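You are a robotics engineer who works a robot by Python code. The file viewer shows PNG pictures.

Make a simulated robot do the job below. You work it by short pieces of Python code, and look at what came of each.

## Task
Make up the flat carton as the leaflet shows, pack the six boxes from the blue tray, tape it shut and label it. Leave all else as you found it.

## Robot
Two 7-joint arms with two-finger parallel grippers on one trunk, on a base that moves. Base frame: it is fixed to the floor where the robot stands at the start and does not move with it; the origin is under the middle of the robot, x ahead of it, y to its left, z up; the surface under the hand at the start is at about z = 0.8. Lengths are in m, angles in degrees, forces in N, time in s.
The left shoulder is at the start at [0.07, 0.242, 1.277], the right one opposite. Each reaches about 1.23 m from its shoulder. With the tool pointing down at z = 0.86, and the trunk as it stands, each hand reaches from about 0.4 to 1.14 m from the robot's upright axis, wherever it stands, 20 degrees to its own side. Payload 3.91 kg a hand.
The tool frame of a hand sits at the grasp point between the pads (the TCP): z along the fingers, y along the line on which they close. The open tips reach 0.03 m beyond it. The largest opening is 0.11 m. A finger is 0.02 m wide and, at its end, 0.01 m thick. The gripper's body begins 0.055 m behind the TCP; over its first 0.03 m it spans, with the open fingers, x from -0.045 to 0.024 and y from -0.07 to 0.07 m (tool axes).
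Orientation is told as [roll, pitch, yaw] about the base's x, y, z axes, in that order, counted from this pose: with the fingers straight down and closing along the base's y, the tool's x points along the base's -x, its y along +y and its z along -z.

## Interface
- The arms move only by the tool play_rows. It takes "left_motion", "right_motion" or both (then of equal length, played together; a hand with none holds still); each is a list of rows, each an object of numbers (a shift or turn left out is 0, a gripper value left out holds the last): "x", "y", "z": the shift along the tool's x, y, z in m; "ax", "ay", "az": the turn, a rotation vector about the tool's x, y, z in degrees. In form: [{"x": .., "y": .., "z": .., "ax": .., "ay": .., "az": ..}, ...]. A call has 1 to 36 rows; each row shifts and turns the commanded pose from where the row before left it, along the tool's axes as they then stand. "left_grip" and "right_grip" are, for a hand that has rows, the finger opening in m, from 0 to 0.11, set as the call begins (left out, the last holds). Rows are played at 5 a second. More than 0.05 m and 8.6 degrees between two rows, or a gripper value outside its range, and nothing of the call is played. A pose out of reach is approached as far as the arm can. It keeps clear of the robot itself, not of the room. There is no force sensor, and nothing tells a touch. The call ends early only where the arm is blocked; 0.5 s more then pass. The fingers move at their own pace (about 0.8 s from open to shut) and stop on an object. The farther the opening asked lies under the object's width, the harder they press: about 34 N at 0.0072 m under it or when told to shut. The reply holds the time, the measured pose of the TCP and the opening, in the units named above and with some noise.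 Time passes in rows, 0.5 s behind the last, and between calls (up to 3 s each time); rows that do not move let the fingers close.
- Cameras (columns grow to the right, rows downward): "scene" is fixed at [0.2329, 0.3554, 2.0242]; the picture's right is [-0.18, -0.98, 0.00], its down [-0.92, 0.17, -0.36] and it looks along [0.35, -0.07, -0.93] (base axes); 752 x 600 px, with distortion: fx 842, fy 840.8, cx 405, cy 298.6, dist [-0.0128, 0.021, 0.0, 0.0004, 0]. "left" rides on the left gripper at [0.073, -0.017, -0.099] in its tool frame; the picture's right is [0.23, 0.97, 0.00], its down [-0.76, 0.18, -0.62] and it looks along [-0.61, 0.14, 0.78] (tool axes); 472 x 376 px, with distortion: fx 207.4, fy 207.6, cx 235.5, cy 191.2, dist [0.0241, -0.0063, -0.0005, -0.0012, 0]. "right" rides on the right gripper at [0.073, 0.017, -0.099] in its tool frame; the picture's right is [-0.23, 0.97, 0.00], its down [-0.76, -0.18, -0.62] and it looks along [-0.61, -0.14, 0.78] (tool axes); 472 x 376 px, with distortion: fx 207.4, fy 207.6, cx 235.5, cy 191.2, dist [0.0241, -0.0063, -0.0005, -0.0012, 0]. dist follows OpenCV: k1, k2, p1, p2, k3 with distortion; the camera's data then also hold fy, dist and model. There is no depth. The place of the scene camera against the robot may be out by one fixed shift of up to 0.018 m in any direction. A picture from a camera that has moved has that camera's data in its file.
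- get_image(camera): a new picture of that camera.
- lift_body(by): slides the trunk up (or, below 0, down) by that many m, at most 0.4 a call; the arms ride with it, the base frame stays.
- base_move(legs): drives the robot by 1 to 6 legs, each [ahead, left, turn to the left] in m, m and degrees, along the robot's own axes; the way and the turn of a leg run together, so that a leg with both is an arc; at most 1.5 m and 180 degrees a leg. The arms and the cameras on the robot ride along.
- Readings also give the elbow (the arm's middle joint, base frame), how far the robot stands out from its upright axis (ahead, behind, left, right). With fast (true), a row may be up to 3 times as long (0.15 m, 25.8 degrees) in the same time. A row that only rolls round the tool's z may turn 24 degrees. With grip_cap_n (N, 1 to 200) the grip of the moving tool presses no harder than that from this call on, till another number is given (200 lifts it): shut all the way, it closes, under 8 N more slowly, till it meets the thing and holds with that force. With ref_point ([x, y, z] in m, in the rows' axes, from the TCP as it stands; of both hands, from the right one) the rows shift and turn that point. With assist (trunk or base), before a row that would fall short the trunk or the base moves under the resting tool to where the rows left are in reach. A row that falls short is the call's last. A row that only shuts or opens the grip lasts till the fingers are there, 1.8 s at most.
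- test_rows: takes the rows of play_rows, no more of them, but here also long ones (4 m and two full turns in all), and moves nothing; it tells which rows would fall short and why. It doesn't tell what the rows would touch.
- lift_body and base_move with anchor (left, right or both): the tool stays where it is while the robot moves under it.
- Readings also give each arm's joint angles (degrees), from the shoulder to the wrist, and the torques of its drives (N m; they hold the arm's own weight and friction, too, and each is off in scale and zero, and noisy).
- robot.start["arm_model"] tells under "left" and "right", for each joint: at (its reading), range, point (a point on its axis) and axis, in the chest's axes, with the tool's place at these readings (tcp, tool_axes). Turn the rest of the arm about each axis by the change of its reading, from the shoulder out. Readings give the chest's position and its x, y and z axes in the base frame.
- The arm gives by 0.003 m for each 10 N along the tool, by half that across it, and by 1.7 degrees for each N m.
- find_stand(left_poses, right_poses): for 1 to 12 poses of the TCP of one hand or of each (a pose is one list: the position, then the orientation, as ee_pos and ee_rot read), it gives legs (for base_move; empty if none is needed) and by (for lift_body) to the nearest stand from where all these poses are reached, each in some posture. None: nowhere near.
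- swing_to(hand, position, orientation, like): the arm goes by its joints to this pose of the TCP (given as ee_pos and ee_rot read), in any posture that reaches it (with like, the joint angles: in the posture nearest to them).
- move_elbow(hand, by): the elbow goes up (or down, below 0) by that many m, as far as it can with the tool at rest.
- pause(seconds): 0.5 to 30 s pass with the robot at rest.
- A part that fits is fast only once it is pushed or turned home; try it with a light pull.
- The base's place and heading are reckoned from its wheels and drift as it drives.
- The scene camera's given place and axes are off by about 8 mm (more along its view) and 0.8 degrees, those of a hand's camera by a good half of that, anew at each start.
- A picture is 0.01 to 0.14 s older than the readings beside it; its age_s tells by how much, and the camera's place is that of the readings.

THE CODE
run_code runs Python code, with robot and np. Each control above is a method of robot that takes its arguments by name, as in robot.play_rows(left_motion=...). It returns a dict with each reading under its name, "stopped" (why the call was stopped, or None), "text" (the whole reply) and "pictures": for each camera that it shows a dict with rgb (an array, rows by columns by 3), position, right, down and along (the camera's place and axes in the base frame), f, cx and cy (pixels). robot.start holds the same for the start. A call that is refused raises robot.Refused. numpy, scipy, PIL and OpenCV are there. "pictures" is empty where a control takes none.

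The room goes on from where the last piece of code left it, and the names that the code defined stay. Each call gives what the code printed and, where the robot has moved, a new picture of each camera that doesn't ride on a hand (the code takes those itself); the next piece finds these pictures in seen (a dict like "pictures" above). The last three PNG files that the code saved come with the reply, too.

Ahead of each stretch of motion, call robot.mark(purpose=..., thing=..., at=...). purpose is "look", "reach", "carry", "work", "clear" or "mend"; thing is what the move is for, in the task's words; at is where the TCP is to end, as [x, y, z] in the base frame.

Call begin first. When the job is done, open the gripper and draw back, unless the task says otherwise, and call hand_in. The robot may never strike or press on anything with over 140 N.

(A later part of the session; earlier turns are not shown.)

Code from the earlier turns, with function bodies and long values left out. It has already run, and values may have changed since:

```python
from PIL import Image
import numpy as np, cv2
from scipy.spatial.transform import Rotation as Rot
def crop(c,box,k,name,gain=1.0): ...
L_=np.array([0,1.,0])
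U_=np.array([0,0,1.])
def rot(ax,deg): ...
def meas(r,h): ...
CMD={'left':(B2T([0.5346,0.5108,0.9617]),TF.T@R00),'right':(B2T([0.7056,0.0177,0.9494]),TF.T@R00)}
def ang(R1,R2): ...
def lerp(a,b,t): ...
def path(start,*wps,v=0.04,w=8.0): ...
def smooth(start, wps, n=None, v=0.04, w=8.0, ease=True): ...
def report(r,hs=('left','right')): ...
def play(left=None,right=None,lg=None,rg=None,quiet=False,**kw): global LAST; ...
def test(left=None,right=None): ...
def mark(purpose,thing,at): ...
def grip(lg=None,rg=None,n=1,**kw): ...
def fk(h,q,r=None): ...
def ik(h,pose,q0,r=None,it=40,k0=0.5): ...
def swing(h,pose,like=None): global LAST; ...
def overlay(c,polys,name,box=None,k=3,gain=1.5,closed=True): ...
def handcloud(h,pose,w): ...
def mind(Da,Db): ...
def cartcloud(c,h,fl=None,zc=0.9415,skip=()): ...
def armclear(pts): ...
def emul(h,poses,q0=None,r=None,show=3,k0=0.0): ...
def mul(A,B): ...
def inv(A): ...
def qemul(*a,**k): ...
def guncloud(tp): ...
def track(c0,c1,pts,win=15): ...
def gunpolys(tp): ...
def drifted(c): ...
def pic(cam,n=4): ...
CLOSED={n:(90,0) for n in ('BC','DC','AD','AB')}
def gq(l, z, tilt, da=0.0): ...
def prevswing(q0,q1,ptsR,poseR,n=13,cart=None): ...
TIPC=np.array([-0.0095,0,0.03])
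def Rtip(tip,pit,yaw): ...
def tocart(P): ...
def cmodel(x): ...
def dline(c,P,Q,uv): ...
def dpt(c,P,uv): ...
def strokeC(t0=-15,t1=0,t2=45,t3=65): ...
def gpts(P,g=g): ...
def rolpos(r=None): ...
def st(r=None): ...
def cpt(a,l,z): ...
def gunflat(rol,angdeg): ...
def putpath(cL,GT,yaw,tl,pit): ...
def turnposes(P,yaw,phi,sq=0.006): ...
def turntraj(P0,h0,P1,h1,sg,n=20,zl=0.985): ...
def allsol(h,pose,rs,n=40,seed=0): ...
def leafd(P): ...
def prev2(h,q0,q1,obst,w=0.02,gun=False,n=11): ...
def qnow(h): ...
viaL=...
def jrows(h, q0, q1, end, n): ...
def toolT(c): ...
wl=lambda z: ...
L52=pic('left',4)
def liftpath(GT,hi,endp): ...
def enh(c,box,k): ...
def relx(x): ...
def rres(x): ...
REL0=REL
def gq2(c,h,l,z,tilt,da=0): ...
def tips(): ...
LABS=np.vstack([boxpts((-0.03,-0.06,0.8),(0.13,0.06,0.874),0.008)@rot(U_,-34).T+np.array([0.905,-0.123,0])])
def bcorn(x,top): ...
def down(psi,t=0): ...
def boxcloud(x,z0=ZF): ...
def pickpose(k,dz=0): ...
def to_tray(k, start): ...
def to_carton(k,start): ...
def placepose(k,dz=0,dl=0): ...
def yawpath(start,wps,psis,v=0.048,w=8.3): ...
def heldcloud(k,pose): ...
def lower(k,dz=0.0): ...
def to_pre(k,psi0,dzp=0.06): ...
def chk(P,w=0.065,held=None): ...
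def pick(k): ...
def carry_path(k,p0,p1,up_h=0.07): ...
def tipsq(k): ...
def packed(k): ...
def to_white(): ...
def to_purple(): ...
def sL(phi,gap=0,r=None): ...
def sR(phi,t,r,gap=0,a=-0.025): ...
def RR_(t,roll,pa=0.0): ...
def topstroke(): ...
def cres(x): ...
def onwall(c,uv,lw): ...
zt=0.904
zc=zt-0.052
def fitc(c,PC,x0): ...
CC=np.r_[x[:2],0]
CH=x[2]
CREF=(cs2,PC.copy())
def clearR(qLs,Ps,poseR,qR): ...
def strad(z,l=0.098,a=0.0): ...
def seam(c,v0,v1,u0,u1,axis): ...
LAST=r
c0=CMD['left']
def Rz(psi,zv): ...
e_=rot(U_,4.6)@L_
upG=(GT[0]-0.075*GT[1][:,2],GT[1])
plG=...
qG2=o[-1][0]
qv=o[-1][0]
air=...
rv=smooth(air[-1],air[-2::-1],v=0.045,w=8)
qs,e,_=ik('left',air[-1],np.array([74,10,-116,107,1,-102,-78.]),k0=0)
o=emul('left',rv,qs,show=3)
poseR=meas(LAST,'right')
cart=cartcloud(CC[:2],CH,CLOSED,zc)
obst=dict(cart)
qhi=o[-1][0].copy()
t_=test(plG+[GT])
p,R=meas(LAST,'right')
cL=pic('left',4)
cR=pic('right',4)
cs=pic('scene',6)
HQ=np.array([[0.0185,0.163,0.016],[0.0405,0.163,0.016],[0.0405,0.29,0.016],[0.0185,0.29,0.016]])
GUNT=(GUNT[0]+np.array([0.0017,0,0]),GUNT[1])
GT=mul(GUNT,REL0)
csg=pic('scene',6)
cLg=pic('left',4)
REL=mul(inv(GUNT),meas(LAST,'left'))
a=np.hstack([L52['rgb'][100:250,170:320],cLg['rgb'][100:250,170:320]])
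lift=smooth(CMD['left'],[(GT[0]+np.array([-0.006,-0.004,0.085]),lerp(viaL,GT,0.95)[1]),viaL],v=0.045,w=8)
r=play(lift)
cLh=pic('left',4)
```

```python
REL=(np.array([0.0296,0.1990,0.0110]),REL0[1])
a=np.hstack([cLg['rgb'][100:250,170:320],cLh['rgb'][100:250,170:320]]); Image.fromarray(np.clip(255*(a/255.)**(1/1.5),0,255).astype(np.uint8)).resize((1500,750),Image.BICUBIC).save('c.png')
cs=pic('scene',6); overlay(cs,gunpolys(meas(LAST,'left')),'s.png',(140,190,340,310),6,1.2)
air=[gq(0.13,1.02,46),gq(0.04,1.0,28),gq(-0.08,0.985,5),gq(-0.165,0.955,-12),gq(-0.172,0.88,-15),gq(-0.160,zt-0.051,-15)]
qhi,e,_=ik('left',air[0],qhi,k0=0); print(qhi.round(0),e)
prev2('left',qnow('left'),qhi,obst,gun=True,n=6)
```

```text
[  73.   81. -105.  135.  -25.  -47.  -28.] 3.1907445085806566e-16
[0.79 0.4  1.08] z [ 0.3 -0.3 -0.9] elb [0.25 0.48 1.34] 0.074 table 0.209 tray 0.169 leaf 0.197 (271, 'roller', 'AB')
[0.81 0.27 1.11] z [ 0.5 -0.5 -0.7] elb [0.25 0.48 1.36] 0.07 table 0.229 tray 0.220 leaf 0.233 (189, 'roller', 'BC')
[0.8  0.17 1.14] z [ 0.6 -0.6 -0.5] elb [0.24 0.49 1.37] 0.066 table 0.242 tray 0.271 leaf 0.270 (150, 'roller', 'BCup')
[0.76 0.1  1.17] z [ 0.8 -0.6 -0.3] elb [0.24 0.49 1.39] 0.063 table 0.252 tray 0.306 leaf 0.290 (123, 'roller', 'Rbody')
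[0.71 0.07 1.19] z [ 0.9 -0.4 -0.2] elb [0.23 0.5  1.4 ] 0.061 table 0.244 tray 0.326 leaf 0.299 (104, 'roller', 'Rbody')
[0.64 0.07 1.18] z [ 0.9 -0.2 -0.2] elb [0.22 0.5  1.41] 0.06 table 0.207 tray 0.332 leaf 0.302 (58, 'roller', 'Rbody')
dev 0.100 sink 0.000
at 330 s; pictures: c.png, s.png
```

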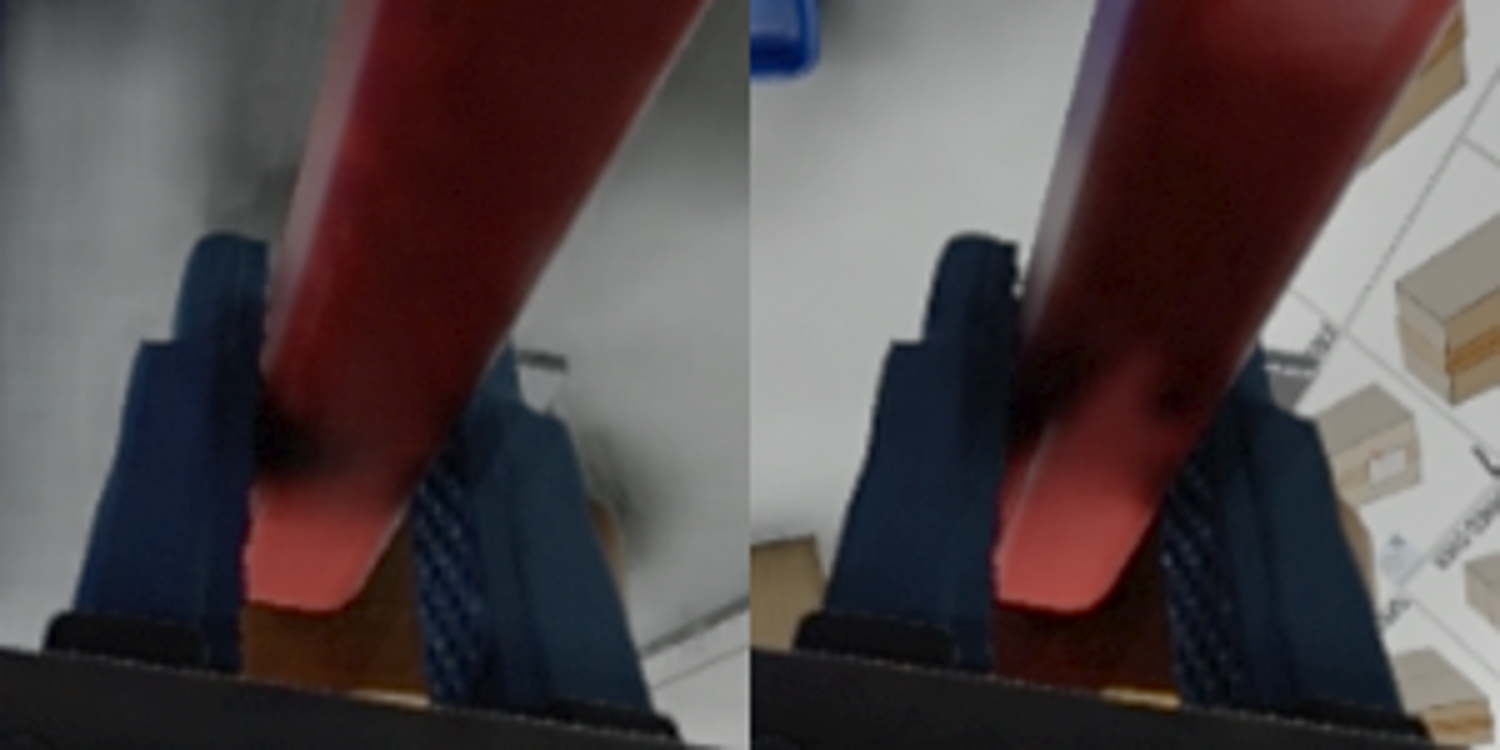

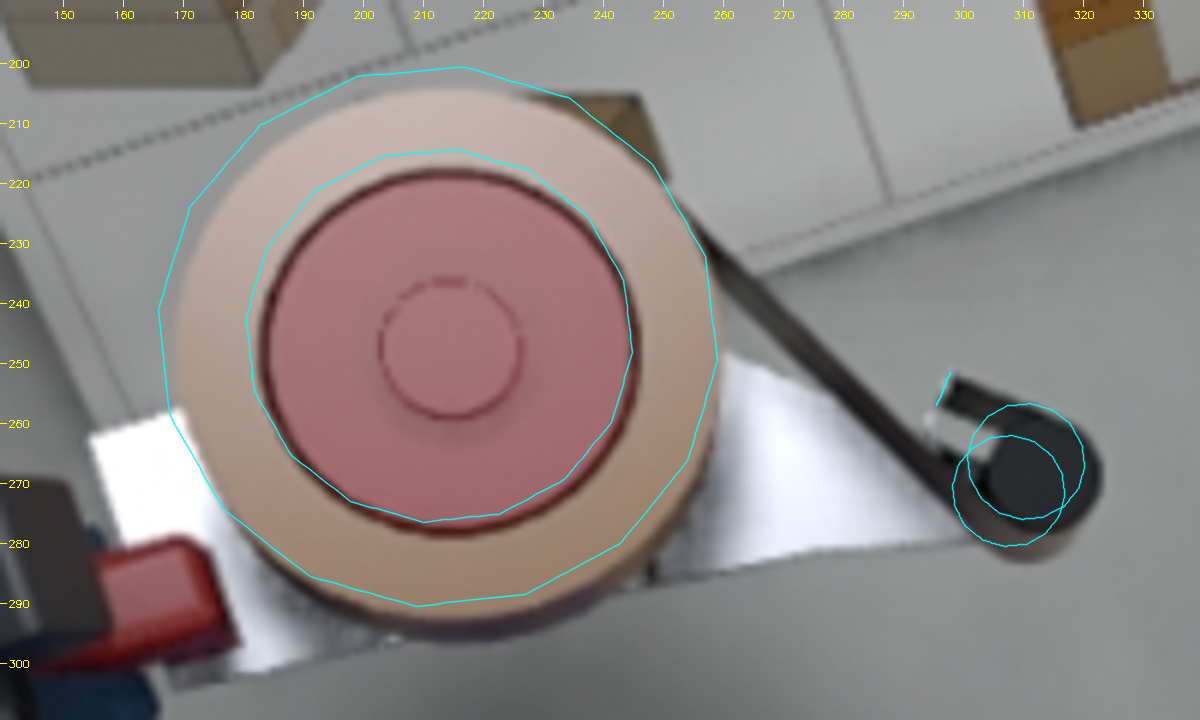

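```python
r=swing('left',air[0],qhi); report(r,['right'])
assert np.abs(qnow('left')-qhi).max()<15
fw=smooth(CMD['left'],air[1:],v=0.045,w=8); o=emul('left',fw,show=0)
print(clearR(o,fw,meas(LAST,'right'),qnow('right')),min(mind(guncloud(p),cart)[0] for p in fw))
t_=test(fw); assert 'every row' in t_['text']
print([tocart(mul(p,inv(REL))[0]).round(3).tolist() for p in fw])
cR=pic('right',4); cs=pic('scene',6); overlay(cR,gunpolys(meas(LAST,'left')),'r.png',None,3,1.3)
```

```text
Traceback (most recent call last):
  File "code219", line 1, in <module>
    r=swing('left',air[0],qhi); report(r,['right'])
  File "code15", line 9, in swing
    r=robot.swing_to(hand=h,position=[float(x) for x in T2B(pose[0])],orientation=[float(x) for x in R2rpy(TF@pose[1])],**kw); LAST=r
Refused: it found no way there; nothing moved
at 330 s; pictures: scene
```

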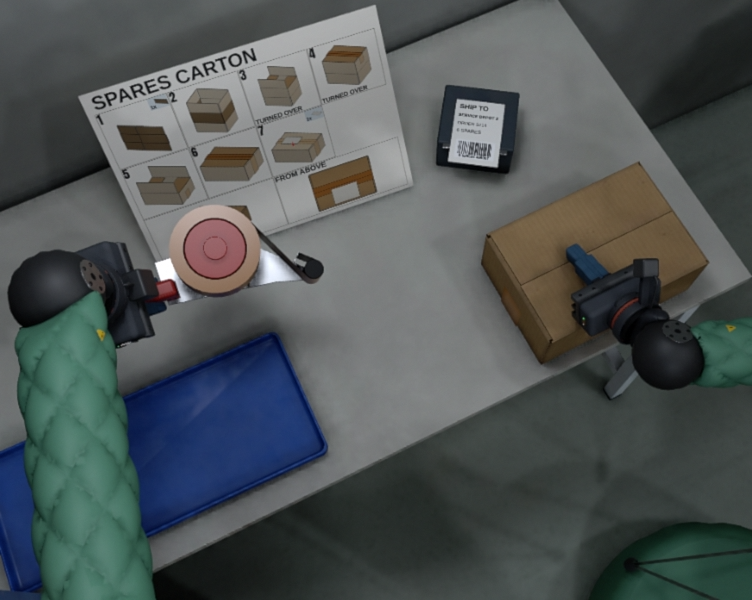

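```python
q0=qnow('left')
def jpath(q0,q1,n):
    P=[fk('left',q0+(q1-q0)*t)[:2] for t in np.linspace(0,1,n+1)]
    e0=CMD['left'][0]-P[0][0]; dR=CMD['left'][1]@P[0][1].T; rv=Rot.from_matrix(dR).as_rotvec()
    return [(p+e0*(1-t),Rot.from_rotvec(rv*(1-t)).as_matrix()@R) for (p,R),t in zip(P[1:],np.linspace(0,1,n+1)[1:])]
for qt in (qhi,qhi+np.array([-8,-6,5,-8,0,0,0])):
    J=jpath(q0,qt,14); print(max(ang(a[1],b[1]) for a,b in zip(J[:-1],J[1:])),max(np.linalg.norm(a[0]-b[0]) for a,b in zip(J[:-1],J[1:])))
    o=emul('left',path(CMD['left'],*J,v=0.012,w=2),show=8)
```

```text
11.07158820178315 0.0478243893705157
0 [ 44.  72. -53.  80. -84.  63.  81.] err 0.000 m 52 elb [0.26 0.47 1.33] (np.float64(0.078), 'beam_hi')
8 [ 42.  72. -51.  85. -81.  54.  71.] err 0.000 m 59 elb [0.25 0.47 1.32] (np.float64(0.078), 'beam_hi')
16 [ 39.  72. -48.  90. -77.  46.  61.] err 0.000 m 54 elb [0.24 0.47 1.32] (np.float64(0.078), 'beam_hi')
24 [ 35.  72. -46.  97. -74.  35.  52.] err 0.000 m 47 elb [0.23 0.47 1.31] (np.float64(0.078), 'beam_hi')
32 [ 30.  72. -43. 104. -74.  23.  44.] err 0.000 m 40 elb [0.22 0.48 1.3 ] (np.float64(0.076), 'beam_hi')
40 [  29.   74.  -46.  112. -102.    7.   64.] err 0.000 m 32 elb [0.21 0.48 1.31] (np.float64(0.069), 'beam_hi')
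48 [   0.   58.  -11.  123. -147.   21.   85.] err 0.000 m 17 elb [0.14 0.43 1.16] (np.float64(0.177), 'beam_hi')
56 [  -9.   48.   -3.  132. -163.   36.   84.] err 0.001 m 1 elb [0.08 0.38 1.09] (np.float64(0.213), 'beam_lo')
59 [ -11.   41.    1.  135. -163.   42.   75.] err 0.005 m 1 elb [0.06 0.34 1.05] (np.float64(0.233), 'beam_lo')
left min clearance (np.float64(0.069), 'beam_hi') at 40 min margin 1 max err 0.005
10.692515013860179 0.04642533271239443
0 [ 44.  72. -53.  79. -84.  63.  81.] err 0.000 m 52 elb [0.26 0.47 1.33] (np.float64(0.079), 'beam_hi')
8 [ 41.  71. -51.  84. -81.  54.  71.] err 0.000 m 60 elb [0.25 0.47 1.32] (np.float64(0.08), 'beam_hi')
16 [ 38.  70. -48.  89. -77.  44.  60.] err 0.000 m 55 elb [0.25 0.47 1.31] (np.float64(0.083), 'beam_hi')
24 [ 34.  70. -46.  95. -74.  34.  51.] err 0.000 m 49 elb [0.24 0.47 1.29] (np.float64(0.087), 'beam_hi')
32 [ 29.  69. -44. 101. -76.  21.  44.] err 0.000 m 43 elb [0.23 0.46 1.28] (np.float64(0.092), 'beam_hi')
40 [  20.   67.  -37.  110. -120.   10.   75.] err 0.000 m 34 elb [0.21 0.46 1.24] (np.float64(0.109), 'beam_hi')
48 [   1.   50.  -12.  119. -152.   25.   82.] err 0.000 m 12 elb [0.14 0.39 1.1 ] (np.float64(0.214), 'beam_lo')
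56 [  -7.   38.   -3.  126. -163.   39.   72.] err 0.006 m 1 elb [0.08 0.31 1.03] (np.float64(0.253), 'beam_lo')
57 [  -8.   35.   -2.  127. -163.   41.   68.] err 0.007 m 1 elb [0.07 0.29 1.01] (np.float64(0.271), 'beam_lo')
left min clearance (np.float64(0.079), 'beam_hi') at 0 min margin 1 max err 0.007
at 330 s; pictures: none, as the robot has not moved
```

```python
for qt in ([68,66,-105,108,-35,-28,0],[70,62,-108,112,-30,-32,-10],[64,64,-98,104,-40,-25,5]):
    qt=np.array(qt,float); p,R,pts,_=fk('left',qt); print(qt,'roller',tocart(mul((p,R),inv(REL))[0]))
    prev2('left',qnow('left'),qt,obst,gun=True,n=5)
    fw=smooth((p,R),[gq(0.05,1.01,30,0.02)]+air[2:],v=0.045,w=8); o=emul('left',fw,qt,show=5)
    print(clearR(o,fw,meas(LAST,'right'),qnow('right')))
```

```text
[  68.   66. -105.  108.  -35.  -28.    0.] roller [0.1025 0.0895 0.9023]
[0.79 0.4  1.08] z [ 0.3 -0.3 -0.9] elb [0.25 0.48 1.34] 0.074 table 0.209 tray 0.169 leaf 0.197 (271, 'roller', 'AB')
[0.83 0.26 1.06] z [ 0.5 -0.5 -0.7] elb [0.27 0.47 1.34] 0.082 table 0.194 tray 0.181 leaf 0.192 (157, 'roller', 'BC')
[0.83 0.15 1.06] z [ 0.6 -0.6 -0.5] elb [0.29 0.46 1.34] 0.091 table 0.174 tray 0.193 leaf 0.174 (79, 'roller', 'BC')
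[0.82 0.09 1.05] z [ 0.8 -0.5 -0.4] elb [0.31 0.45 1.34] 0.099 table 0.142 tray 0.208 leaf 0.183 (46, 'roller', 'BC')
[0.79 0.06 1.03] z [ 0.9 -0.4 -0.3] elb [0.33 0.44 1.35] 0.108 table 0.085 tray 0.213 leaf 0.163 (1, 'roller', 'ABup')
dev 0.048 sink 0.000
0 [  71.   66. -108.  112.  -30.  -32.   -7.] err 0.000 m 32 elb [0.33 0.45 1.36] (np.float64(0.106), 'beam_hi')
5 [  86.   60. -115.  136.  -10.  -70.  -46.] err 0.000 m 8 elb [0.39 0.41 1.42] (np.float64(0.143), 'beam_hi')
10 [  86.   27. -114.  128.    5. -100.  -64.] err 0.000 m 15 elb [0.58 0.17 1.41] (np.float64(0.385), 'upright')
15 [  79.    6. -119.  107.    9. -106.  -72.] err 0.000 m 9 elb [ 0.61 -0.02  1.34] (np.float64(0.274), 'table')
16 [  78.    6. -120.  106.    8. -105.  -71.] err 0.000 m 10 elb [ 0.6  -0.02  1.33] (np.float64(0.255), 'table')
left min clearance (np.float64(0.106), 'beam_hi') at 0 min margin 8 max err 0.000
[0.07  0.071 0.11  0.104 0.032]
[  70.   62. -108.  112.  -30.  -32.  -10.] roller [0.0671 0.0275 0.8919]
[0.79 0.4  1.08] z [ 0.3 -0.3 -0.9] elb [0.25 0.48 1.34] 0.074 table 0.209 tray 0.169 leaf 0.197 (271, 'roller', 'AB')
[0.83 0.23 1.06] z [ 0.5 -0.5 -0.7] elb [0.28 0.47 1.33] 0.086 table 0.195 tray 0.186 leaf 0.184 (139, 'roller', 'BC')
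[0.83 0.1  1.06] z [ 0.6 -0.6 -0.5] elb [0.31 0.45 1.33] 0.1 table 0.176 tray 0.211 leaf 0.169 (73, 'roller', 'BC')
[0.81 0.02 1.06] z [ 0.7 -0.6 -0.3] elb [0.34 0.44 1.34] 0.114 table 0.141 tray 0.245 leaf 0.190 (39, 'roller', 'BC')
[ 0.76 -0.02  1.03] z [ 0.8 -0.4 -0.4] elb [0.36 0.42 1.35] 0.128 table 0.075 tray 0.264 leaf 0.199 (1, 'roller', 'BC')
dev 0.062 sink 0.000
0 [  73.   63. -110.  116.  -26.  -37.  -16.] err 0.000 m 28 elb [0.36 0.43 1.36] (np.float64(0.125), 'beam_hi')
5 [  86.   54. -115.  136.   -7.  -78.  -50.] err 0.000 m 8 elb [0.44 0.37 1.42] (np.float64(0.182), 'beam_hi')
10 [  86.   21. -114.  124.    8. -103.  -67.] err 0.000 m 12 elb [0.6  0.11 1.4 ] (np.float64(0.387), 'table')
15 [  79.    6. -120.  106.    9. -105.  -71.] err 0.000 m 10 elb [ 0.6  -0.02  1.33] (np.float64(0.255), 'table')
left min clearance (np.float64(0.123), 'beam_hi') at 1 min margin 8 max err 0.000
[0.07  0.071 0.111 0.104 0.01 ]
[ 64.  64. -98. 104. -40. -25.   5.] roller [0.1425 0.075  0.9231]
[0.79 0.4  1.08] z [ 0.3 -0.3 -0.9] elb [0.25 0.48 1.34] 0.074 table 0.209 tray 0.169 leaf 0.197 (271, 'roller', 'AB')
[0.83 0.27 1.06] z [ 0.5 -0.5 -0.7] elb [0.27 0.47 1.33] 0.084 table 0.193 tray 0.181 leaf 0.186 (162, 'roller', 'AB')
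[0.85 0.16 1.06] z [ 0.6 -0.6 -0.5] elb [0.29 0.46 1.33] 0.095 table 0.176 tray 0.193 leaf 0.165 (87, 'roller', 'BC')
[0.84 0.09 1.06] z [ 0.8 -0.5 -0.4] elb [0.32 0.45 1.33] 0.106 table 0.151 tray 0.210 leaf 0.165 (62, 'roller', 'BC')
[0.82 0.05 1.04] z [ 0.9 -0.4 -0.3] elb [0.34 0.43 1.33] 0.118 table 0.107 tray 0.222 leaf 0.142 (27, 'roller', 'BC')
dev 0.035 sink 0.000
0 [  68.   65. -102.  108.  -34.  -29.   -3.] err 0.000 m 36 elb [0.34 0.44 1.35] (np.float64(0.114), 'beam_hi')
5 [  84.   61. -113.  136.  -10.  -69.  -47.] err 0.000 m 8 elb [0.38 0.42 1.41] (np.float64(0.135), 'beam_hi')
10 [  84.   28. -112.  128.    4. -100.  -65.] err 0.000 m 15 elb [0.58 0.18 1.39] (np.float64(0.376), 'upright')
15 [  78.    7. -118.  107.    8. -106.  -74.] err 0.000 m 9 elb [ 0.6  -0.02  1.33] (np.float64(0.274), 'table')
16 [  77.    7. -119.  106.    7. -105.  -73.] err 0.000 m 10 elb [ 0.6  -0.02  1.32] (np.float64(0.255), 'table')
left min clearance (np.float64(0.111), 'beam_hi') at 1 min margin 8 max err 0.000
[0.07  0.071 0.105 0.103 0.044]
at 330 s; pictures: none, as the robot has not moved
```

```python
cands={}
for da,l,z,t in ((0.10,0.10,1.04,40),(0.12,0.08,1.03,38),(0.12,0.12,1.05,42)):
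    tg=gq(l,z,t,da); qt,e,pts=ik('left',tg,np.array([76,66,-108,120,-22,-40,-20.]),k0=0); print((da,l,z,t),qt.round(0),e)
    prev2('left',qnow('left'),qt,obst,gun=True,n=5)
    fw=smooth(tg,[gq(-0.02,1.0,16,0.03)]+air[2:],v=0.045,w=8); o=emul('left',fw,qt,show=0)
    print(len(fw),o[-1][0].round(0),clearR(o,fw,meas(LAST,'right'),qnow('right'))); cands[(da,l)]=(tg,qt,fw)
```

```text
(0.1, 0.1, 1.04, 40) [  86.   70. -111.  127.  -11.  -50.  -37.] 3.2097511200679784e-16
[0.79 0.4  1.08] z [ 0.3 -0.3 -0.9] elb [0.25 0.48 1.34] 0.074 table 0.209 tray 0.169 leaf 0.197 (271, 'roller', 'AB')
[0.84 0.21 1.13] z [ 0.5 -0.6 -0.6] elb [0.27 0.47 1.35] 0.079 table 0.257 tray 0.265 leaf 0.238 (180, 'roller', 'BC')
[0.84 0.09 1.2 ] z [ 0.7 -0.6 -0.3] elb [0.29 0.47 1.37] 0.084 table 0.294 tray 0.334 leaf 1.000 (181, 'roller', 'Rcam')
[0.81 0.03 1.23] z [ 0.9 -0.5 -0.1] elb [0.31 0.46 1.4 ] 0.091 table 0.292 tray 0.378 leaf 1.000 (181, 'roller', 'Rcam')
[0.75 0.02 1.21] z [ 0.9 -0.2 -0.3] elb [0.32 0.46 1.43] 0.103 table 0.228 tray 0.384 leaf 0.246 (125, 'roller', 'BC')
dev 0.087 sink 0.000
left min clearance (np.float64(0.113), 'beam_hi') at 0 min margin 8 max err 0.000
14 [  78.    6. -120.  106.    9. -105.  -71.] [0.07  0.071 0.111 0.112 0.055]
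(0.12, 0.08, 1.03, 38) [  86.   65. -111.  125.  -10.  -52.  -39.] 2.3451591319280364e-16
[0.79 0.4  1.08] z [ 0.3 -0.3 -0.9] elb [0.25 0.48 1.34] 0.074 table 0.209 tray 0.169 leaf 0.197 (271, 'roller', 'AB')
[0.85 0.21 1.13] z [ 0.5 -0.6 -0.6] elb [0.28 0.47 1.35] 0.084 table 0.256 tray 0.265 leaf 0.228 (174, 'roller', 'BC')
[0.85 0.07 1.2 ] z [ 0.7 -0.6 -0.3] elb [0.31 0.46 1.37] 0.093 table 0.293 tray 0.337 leaf 1.000 (184, 'roller', 'Rcam')
[0.83 0.   1.22] z [ 0.9 -0.5 -0.1] elb [0.34 0.45 1.39] 0.105 table 0.288 tray 0.386 leaf 1.000 (188, 'roller', 'BC')
[ 0.77 -0.01  1.21] z [ 0.9 -0.2 -0.3] elb [0.36 0.44 1.43] 0.121 table 0.218 tray 0.394 leaf 1.000 (115, 'roller', 'BC')
dev 0.083 sink 0.000
left min clearance (np.float64(0.131), 'beam_hi') at 0 min margin 8 max err 0.000
14 [  79.    6. -121.  106.    9. -105.  -71.] [0.07  0.071 0.112 0.113 0.056]
(0.12, 0.12, 1.05, 42) [  87.   71. -110.  124.  -11.  -45.  -35.] 2.0529751536236164e-16
[0.79 0.4  1.08] z [ 0.3 -0.3 -0.9] elb [0.25 0.48 1.34] 0.074 table 0.209 tray 0.169 leaf 0.197 (271, 'roller', 'AB')
[0.84 0.23 1.14] z [ 0.5 -0.6 -0.6] elb [0.27 0.47 1.36] 0.078 table 0.259 tray 0.263 leaf 0.243 (187, 'roller', 'BC')
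[0.84 0.11 1.2 ] z [ 0.7 -0.6 -0.3] elb [0.29 0.47 1.38] 0.081 table 0.295 tray 0.329 leaf 1.000 (194, 'roller', 'Rcam')
[0.82 0.05 1.23] z [ 0.9 -0.5 -0.2] elb [0.3  0.47 1.4 ] 0.087 table 0.297 tray 0.370 leaf 1.000 (195, 'roller', 'Rcam')
[0.76 0.05 1.22] z [ 0.9 -0.2 -0.3] elb [0.31 0.47 1.43] 0.097 table 0.238 tray 0.375 leaf 0.216 (135, 'roller', 'BC')
dev 0.074 sink 0.000
left min clearance (np.float64(0.105), 'beam_hi') at 0 min margin 8 max err 0.000
15 [  79.    6. -120.  106.    9. -105.  -71.] [0.07  0.071 0.111 0.113 0.056]
at 330 s; pictures: none, as the robot has not moved
```

```python
tg,qt,fw=cands[(0.12,0.08)]
r=swing('left',tg,qt); report(r,['right'])
assert np.abs(qnow('left')-qt).max()<15
o=emul('left',fw,show=0); print(clearR(o,fw,meas(LAST,'right'),qnow('right')),min(mind(guncloud(p),cart)[0] for p in fw))
t_=test(fw); assert 'every row' in t_['text']
print([tocart(mul(p,inv(REL))[0]).round(3).tolist() for p in fw])
cR=pic('right',4); cs=pic('scene',6); overlay(cR,gunpolys(meas(LAST,'left')),'r.png',None,3,1.3)
print(track(CREF[0],cs,[[637,162],[488,235],[707,261],[552,340]],9))
```

```text
Traceback (most recent call last):
  File "code223", line 2, in <module>
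    r=swing('left',tg,qt); report(r,['right'])
  File "code15", line 9, in swing
    r=robot.swing_to(hand=h,position=[float(x) for x in T2B(pose[0])],orientation=[float(x) for x in R2rpy(TF@pose[1])],**kw); LAST=r
Refused: it found no way there; nothing moved
at 330 s; pictures: scene
```

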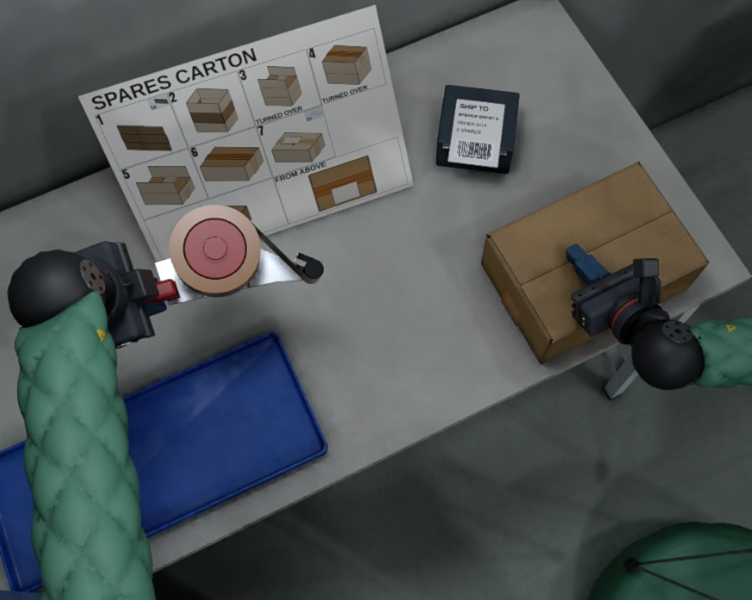

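```python
c0=CMD['left']
for qm in ([58,60,-62,88,-75,32,50],[62,56,-66,90,-72,30,45],[66,56,-70,92,-70,30,45]):
    p,R,pts,_=fk('left',np.array(qm,float)); P=smooth(c0,[(p,R)],v=0.045,w=8); o=qemul('left',P); print(p.round(3),len(P),o[-1][0].round(0),o[-1][2][3].round(2),armclear(o[-1][2]),min(mind(guncloud(x),obst)[0] for x in P),'leaf %.3f'%min(leafd(np.vstack(list(guncloud(x).values()))) for x in P))
    prev2('left',o[-1][0],qt,obst,gun=True,n=4)
```

```text
[0.941 0.101 1.206] 9 [ 47.  56. -45.  88. -84.  39.  52.] [0.36 0.4  1.25] (np.float64(0.164), 'beam_hi') (203, 'roller', 'BC') leaf 0.187
[0.94 0.1  1.21] z [ 0.6 -0.6 -0.5] elb [0.36 0.4  1.25] 0.164 table 0.307 tray 0.361 leaf 1.000 (235, 'roller', 'BC')
[ 0.9  -0.03  1.28] z [ 0.7 -0.7 -0.1] elb [0.37 0.41 1.32] 0.144 table 0.366 tray 0.432 leaf 1.000 (243, 'roller', 'Rcam')
[ 0.85 -0.06  1.28] z [ 0.8 -0.6 -0. ] elb [0.37 0.42 1.37] 0.129 table 0.340 tray 0.437 leaf 1.000 (239, 'roller', 'Rcam')
[ 0.77 -0.01  1.21] z [ 0.9 -0.2 -0.3] elb [0.36 0.44 1.43] 0.121 table 0.218 tray 0.394 leaf 1.000 (115, 'roller', 'BC')
dev 0.121 sink 0.000
[0.941 0.009 1.228] 11 [ 49.  51. -46.  90. -84.  40.  49.] [0.39 0.36 1.24] (np.float64(0.2), 'beam_hi') (192, 'roller', 'BC') leaf 0.188
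[0.94 0.01 1.23] z [ 0.6 -0.7 -0.4] elb [0.39 0.36 1.24] 0.2 table 0.326 tray 0.411 leaf 1.000 (239, 'roller', 'Rcam')
[ 0.89 -0.09  1.3 ] z [ 0.6 -0.8 -0.1] elb [0.4  0.39 1.31] 0.164 table 0.378 tray 0.461 leaf 1.000 (243, 'roller', 'Rcam')
[ 0.84 -0.09  1.29] z [ 0.8 -0.6 -0. ] elb [0.39 0.41 1.37] 0.138 table 0.345 tray 0.453 leaf 1.000 (239, 'roller', 'Rcam')
[ 0.77 -0.01  1.21] z [ 0.9 -0.2 -0.3] elb [0.36 0.44 1.43] 0.121 table 0.218 tray 0.394 leaf 1.000 (115, 'roller', 'BC')
dev 0.125 sink 0.000
[ 0.93  -0.019  1.248] 12 [ 50.  50. -46.  92. -84.  42.  50.] [0.4  0.36 1.24] (np.float64(0.204), 'beam_hi') (195, 'roller', 'BC') leaf 0.189
[ 0.93 -0.02  1.25] z [ 0.5 -0.7 -0.4] elb [0.4  0.36 1.24] 0.204 table 0.346 tray 0.438 leaf 1.000 (230, 'roller', 'Rcam')
[ 0.88 -0.11  1.31] z [ 0.6 -0.8 -0.1] elb [0.4  0.39 1.31] 0.167 table 0.389 tray 0.477 leaf 1.000 (239, 'roller', 'Rcam')
[ 0.83 -0.1   1.29] z [ 0.8 -0.6 -0. ] elb [0.39 0.41 1.37] 0.139 table 0.351 tray 0.461 leaf 1.000 (236, 'roller', 'Rcam')
[ 0.77 -0.01  1.21] z [ 0.9 -0.2 -0.3] elb [0.36 0.44 1.43] 0.121 table 0.218 tray 0.394 leaf 1.000 (115, 'roller', 'BC')
dev 0.121 sink 0.000
at 330 s; pictures: none, as the robot has not moved
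```

```python
p,R,pts,_=fk('left',np.array([58,60,-62,88,-75,32,50.])); mid_=(np.array([0.905,0.09,1.16]),R)
P=smooth(CMD['left'],[mid_],v=0.045,w=8); o=emul('left',P,show=0); print(o[-1][0].round(0),o[-1][2][3].round(2),min(mind(guncloud(x),obst)[0] for x in P),'leaf %.3f'%min(leafd(np.vstack(list(guncloud(x).values()))) for x in P))
tg=gq(0.06,1.04,36,0.13); qt,e,pts=ik('left',tg,np.array([82,62,-108,123,-12,-52,-40.]),k0=0); print(qt.round(0),pts[3].round(2))
prev2('left',o[-1][0],qt,obst,gun=True,n=5)
t_=test(P); assert 'every row' in t_['text']
r=play(P)
try:
    r=swing('left',tg,qt); report(r,['right'])
except robot.Refused as e: print('refused',e)
```

```text
left min clearance (np.float64(0.079), 'beam_hi') at 0 min margin 51 max err 0.000
[ 43.  58. -47.  92. -85.  34.  53.] [0.33 0.41 1.25] (165, 'roller', 'BC') leaf 0.187
[  85.   63. -108.  124.   -6.  -54.  -43.] [0.38 0.43 1.42]
[0.9  0.09 1.16] z [ 0.6 -0.6 -0.5] elb [0.33 0.41 1.25] 0.153 table 0.262 tray 0.315 leaf 0.193 (177, 'roller', 'BC')
[ 0.89 -0.02  1.24] z [ 0.7 -0.7 -0.2] elb [0.35 0.41 1.29] 0.142 table 0.330 tray 0.395 leaf 1.000 (208, 'roller', 'Rcam')
[ 0.86 -0.07  1.28] z [ 0.7 -0.7  0. ] elb [0.37 0.41 1.33] 0.137 table 0.354 tray 0.427 leaf 1.000 (237, 'roller', 'Rcam')
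[ 0.83 -0.07  1.27] z [ 0.9 -0.5 -0. ] elb [0.38 0.42 1.38] 0.133 table 0.318 tray 0.445 leaf 1.000 (222, 'roller', 'BC')
[ 0.78 -0.03  1.22] z [ 0.9 -0.2 -0.3] elb [0.38 0.43 1.42] 0.133 table 0.228 tray 0.421 leaf 1.000 (126, 'roller', 'BC')
dev 0.108 sink 0.000
every row is in reach
left p [0.9056 0.092  1.164 ] err mm [0.6 2.  4. ] rot err [ 0.2 -0.3  0.1] w 0.0217 q [42.5, 59.3, -46.1, 94.4, -86.4, 33.6, 54.8] tq [34.98, 24.18, 19.59, 8.15, 0.39, -1.86, 0.09] elb [0.32 0.41 1.25]
t 332.1 stopped None chest [0.0779, -0.247, 1.4566]
left p [ 0.7765 -0.0313  1.2181] err mm [-0.1  0.2 -0.3] rot err [-0.   0.   0.2] w 0.0217 q [81.1, 63.5, -102.9, 125.6, -6.3, -55.1, -45.8] tq [31.79, 4.35, 17.81, 4.85, -1.86, -0.73, 0.18] elb [0.37 0.43 1.41]
t 341.9 stopped None chest [0.0804, -0.2484, 1.4595]
right p [ 0.6423 -0.1494  0.9243] err mm [-0.3 -0.3  6.5] rot err [ 0.1 -0.6  0.2] w 0.0 q [21.4, 13.1, -68.8, 102.3, -39.6, -71.8, -105.8] tq [13.6, -2.6, -0.23, 7.41, 2.11, -0.12, 0.35] elb [ 0.26 -0.61  0.97]
t 341.9 stopped None chest [0.0804, -0.2484, 1.4595]
at 342 s; pictures: scene
```

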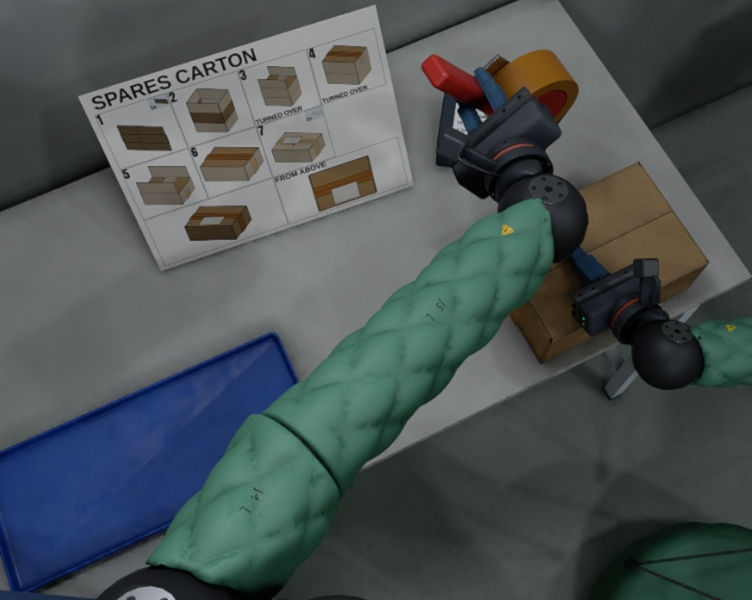

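```python
cs=pic('scene',6); print(track(csg,cs,[[637,164],[707,261],[544,359],[80,97],[376,7],[411,186],[438,162]],11).round(1))
cLh2=pic('left',4); a=np.hstack([cLh['rgb'][100:250,170:320],cLh2['rgb'][100:250,170:320]]); Image.fromarray(np.clip(255*(a/255.)**(1/1.5),0,255).astype(np.uint8)).resize((1500,750),Image.BICUBIC).save('c.png')
fw=smooth(CMD['left'],[gq(-0.08,0.99,6,0.03),gq(-0.165,0.955,-12)],v=0.045,w=8,ease=False)
fw2=smooth(fw[-1],[gq(-0.172,0.88,-15),gq(-0.162,zt-0.051,-15)],v=0.04)
full=smooth(CMD['left'],[gq(-0.08,0.99,6,0.03)]+air[3:-1]+[gq(-0.162,zt-0.051,-15)],v=0.042,w=8)
o=emul('left',full,show=4); print(clearR(o,full,meas(LAST,'right'),qnow('right')),min(mind(guncloud(p),cart)[0] for p in full))
print([tocart(mul(p,inv(REL))[0]).round(3).tolist() for p in full])
t_=test(full); assert 'every row' in t_['text']
i=[j for j,p in enumerate(full) if tocart(mul(p,inv(REL))[0])[1]<-0.09][0]
r=play(full[:i+1]); rest=full[i+1:]; st()
cR=pic('right',6); cs=pic('scene',6); overlay(cR,gunpolys(meas(LAST,'left')),'r.png',None,3,1.3); overlay(cs,gunpolys(meas(LAST,'left')),'s.png',(580,60,752,280),5,1.3)
```

```text
[[637.  163.9]
 [707.1 260.9]
 [543.6 359. ]
 [ 80.2  97.1]
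 [375.7   7.3]
 [410.9 185.6]
 [459.6 181.2]]
0 [  81.   61. -104.  125.   -6.  -58.  -48.] err 0.000 m 19 elb [0.39 0.41 1.41] (np.float64(0.141), 'beam_hi')
4 [  82.   43. -107.  128.   -1.  -84.  -62.] err 0.000 m 16 elb [0.51 0.29 1.39] (np.float64(0.26), 'upright')
8 [  81.   21. -110.  121.    6. -103.  -73.] err 0.000 m 12 elb [0.6  0.11 1.37] (np.float64(0.381), 'table')
12 [  76.    8. -116.  107.    5. -106.  -76.] err 0.000 m 9 elb [ 0.6  -0.01  1.31] (np.float64(0.273), 'table')
13 [  75.    8. -117.  106.    4. -106.  -75.] err 0.000 m 9 elb [ 0.6  -0.01  1.3 ] (np.float64(0.256), 'table')
left min clearance (np.float64(0.141), 'beam_hi') at 0 min margin 7 max err 0.000
[0.068 0.068 0.098 0.125 0.083] (19, 'roller', 'DC')
[[0.121, 0.047, 1.033], [0.106, 0.025, 1.023], [0.09, 0.003, 1.014], [0.075, -0.018, 1.006], [0.06, -0.039, 0.999], [0.045, -0.06, 0.994], [0.031, -0.081, 0.988], [0.022, -0.102, 0.979], [0.014, -0.124, 0.969], [0.007, -0.146, 0.961], [0.001, -0.164, 0.944], [0.0, -0.169, 0.908], [0.0, -0.167, 0.87], [0.0, -0.162, 0.853]]
every row is in reach
left p [ 0.6726 -0.3131  1.1795] err mm [-2.2  1.5  1.2] rot err [-0.5  0.2  0.1] w 0.0217 q [82.8, 26.2, -109.2, 125.7, 4.8, -100.8, -69.1] tq [40.68, 0.66, 16.18, 6.06, -2.12, -1.0, 0.05] elb [0.58 0.16 1.38]
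t 344.1 stopped None chest [0.0803, -0.251, 1.4557]
roller [ 0.023  -0.1026  0.9796] cmd [ 0.022  -0.1023  0.9788]
at 344 s; pictures: scene, c.png, r.png, s.png
```

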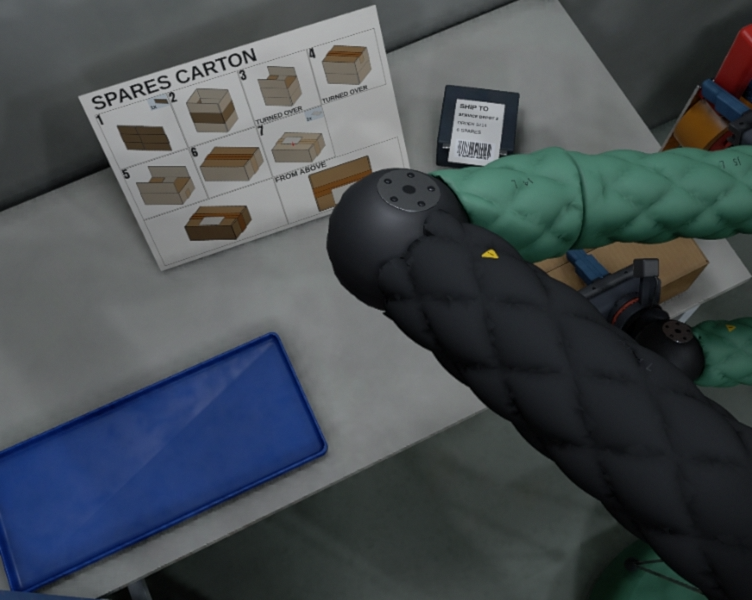

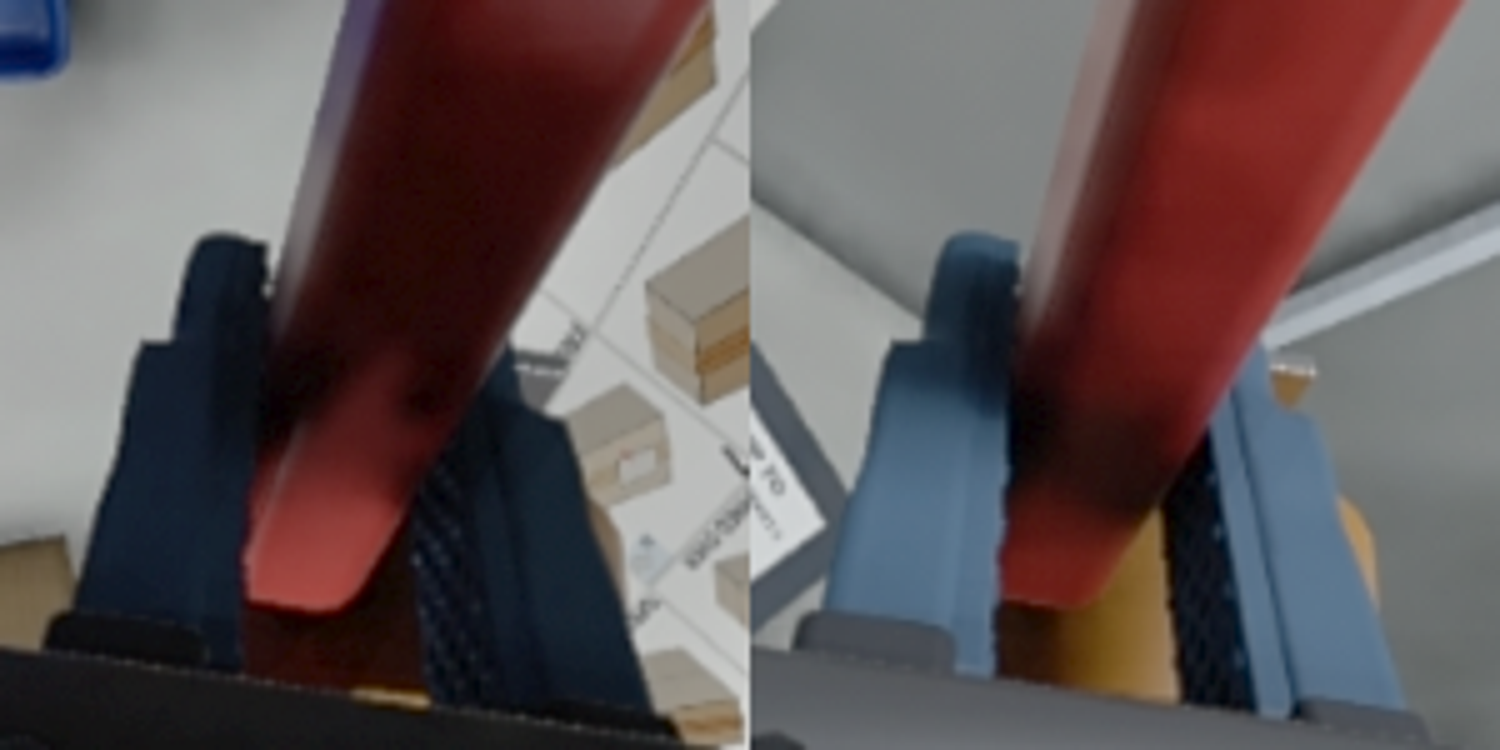

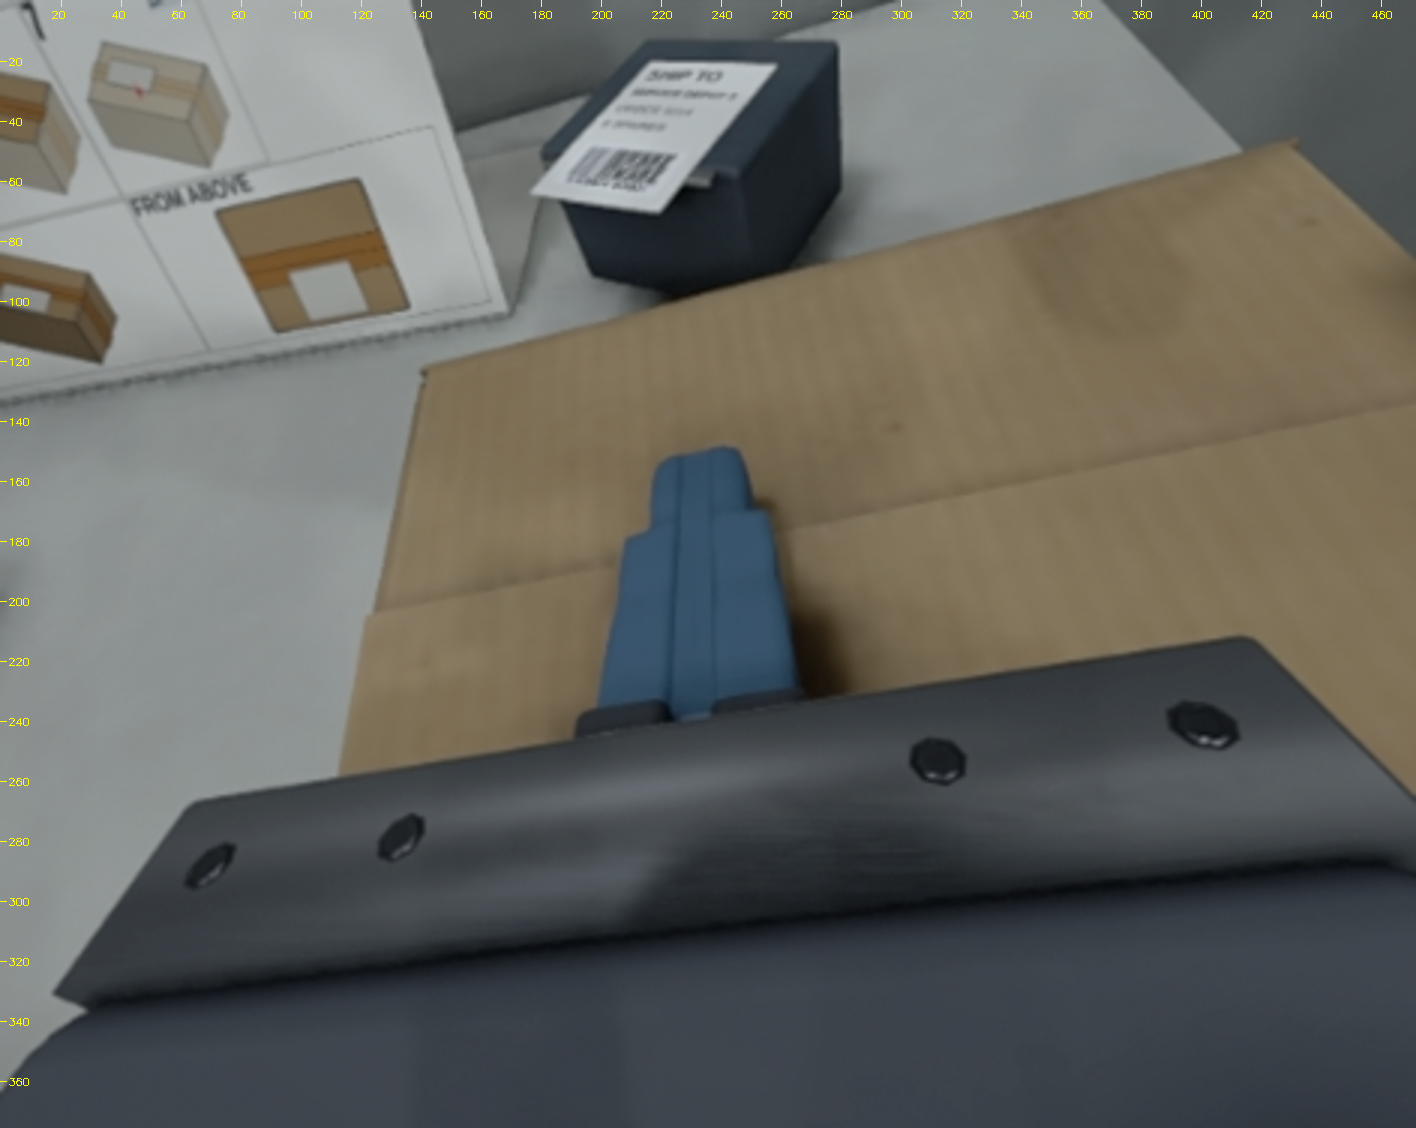

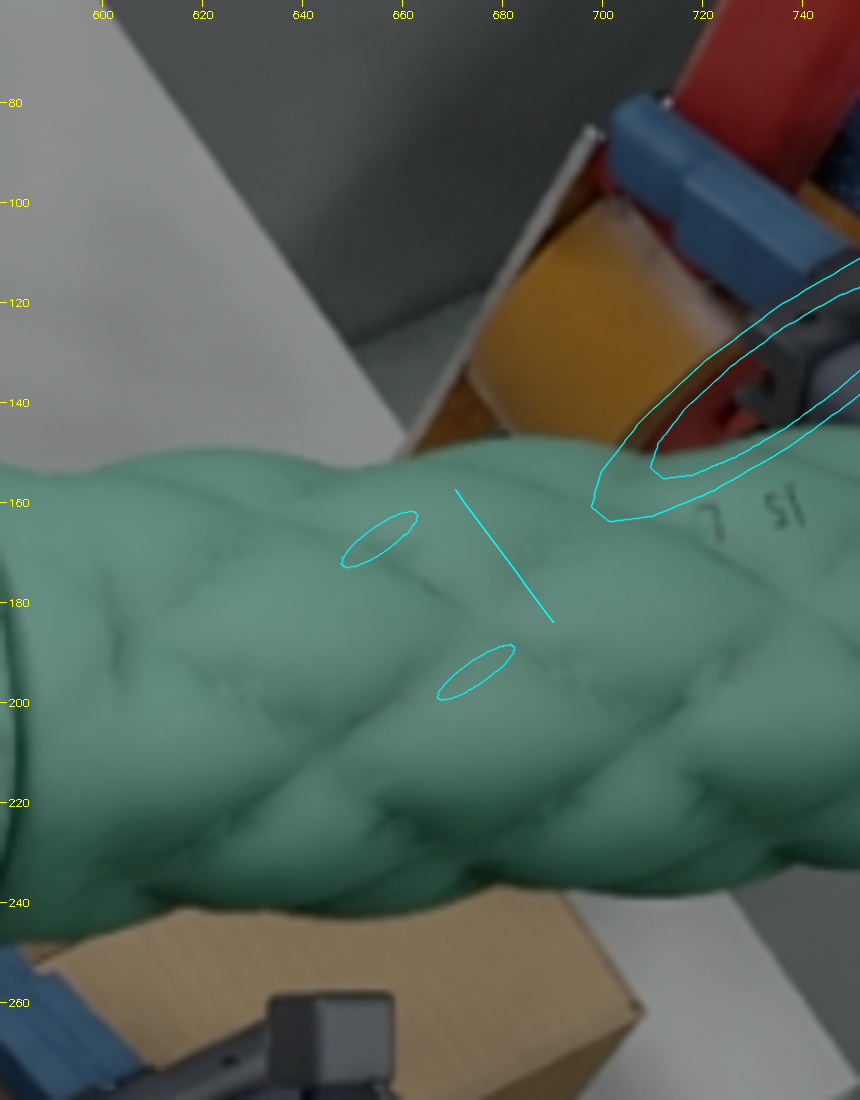

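```python
DA=-0.002
rest2=smooth(CMD['left'],[gq(-0.165,0.955,-12,DA),gq(-0.170,0.885,-15,DA),gq(-0.156,zt-0.052,-15,DA)],v=0.04)
r=play(rest2); st(); tq0=np.array(r['left_joint torques'])
cR0=pic('right',4); cs0=pic('scene',6)
mark('work','tape',gq(-0.139,zt-0.052,-15,DA)[0])
r=play([gq(l,zt-0.052,-15,DA) for l in (-0.148,-0.142,-0.139)]); st(); print(np.array(r['left_joint torques'])-tq0); report(r,['right'])
cR=pic('right',4); cs=pic('scene',6)
print(track(cR0,cR,[[430,48],[141,124]],9))
overlay(cs,gunpolys(meas(LAST,'left')),'s.png',(620,140,752,300),7,1.4)
```

```text
left p [ 0.653  -0.4228  1.0377] err mm [-0.2  0.6  1.1] rot err [-0.1  0.1  0.1] w 0.0217 q [76.0, 8.2, -117.7, 108.1, 5.1, -107.0, -74.2] tq [42.31, -2.78, 15.83, 6.25, -1.95, -1.41, -0.16] elb [ 0.6  -0.01  1.31]
t 346.6 stopped None chest [0.081, -0.2526, 1.4546]
roller [ 0.0014 -0.1556  0.853 ] cmd [-0.002 -0.156  0.852]
left p [ 0.6528 -0.4095  1.0368] err mm [-0.1 -3.1  0.2] rot err [-2.1  0.  -0.1] w 0.0218 q [76.0, 10.1, -117.8, 109.8, 3.7, -106.1, -72.6] tq [40.79, 1.68, 12.85, 6.06, -0.88, -2.81, -1.15] elb [0.6  0.01 1.31]
t 347.5 stopped None chest [0.0811, -0.253, 1.4546]
roller [ 0.0018 -0.1489  0.8495] cmd [-0.002 -0.139  0.852]
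[-1.52  4.46 -2.98 -0.19  1.07 -1.4  -0.99]
right p [ 0.6423 -0.1497  0.9243] err mm [-0.3 -0.5  6.5] rot err [ 0.3 -0.6  0.2] w 0.0 q [21.5, 12.8, -68.9, 102.6, -39.5, -72.1, -106.2] tq [12.83, -0.17, 3.63, 8.65, 1.67, -1.38, 0.28] elb [ 0.26 -0.61  0.96]
t 347.5 stopped None chest [0.0811, -0.253, 1.4546]
[[430.03415  47.91195]
 [141.16672 124.12302]]
at 348 s; pictures: scene, s.png
```

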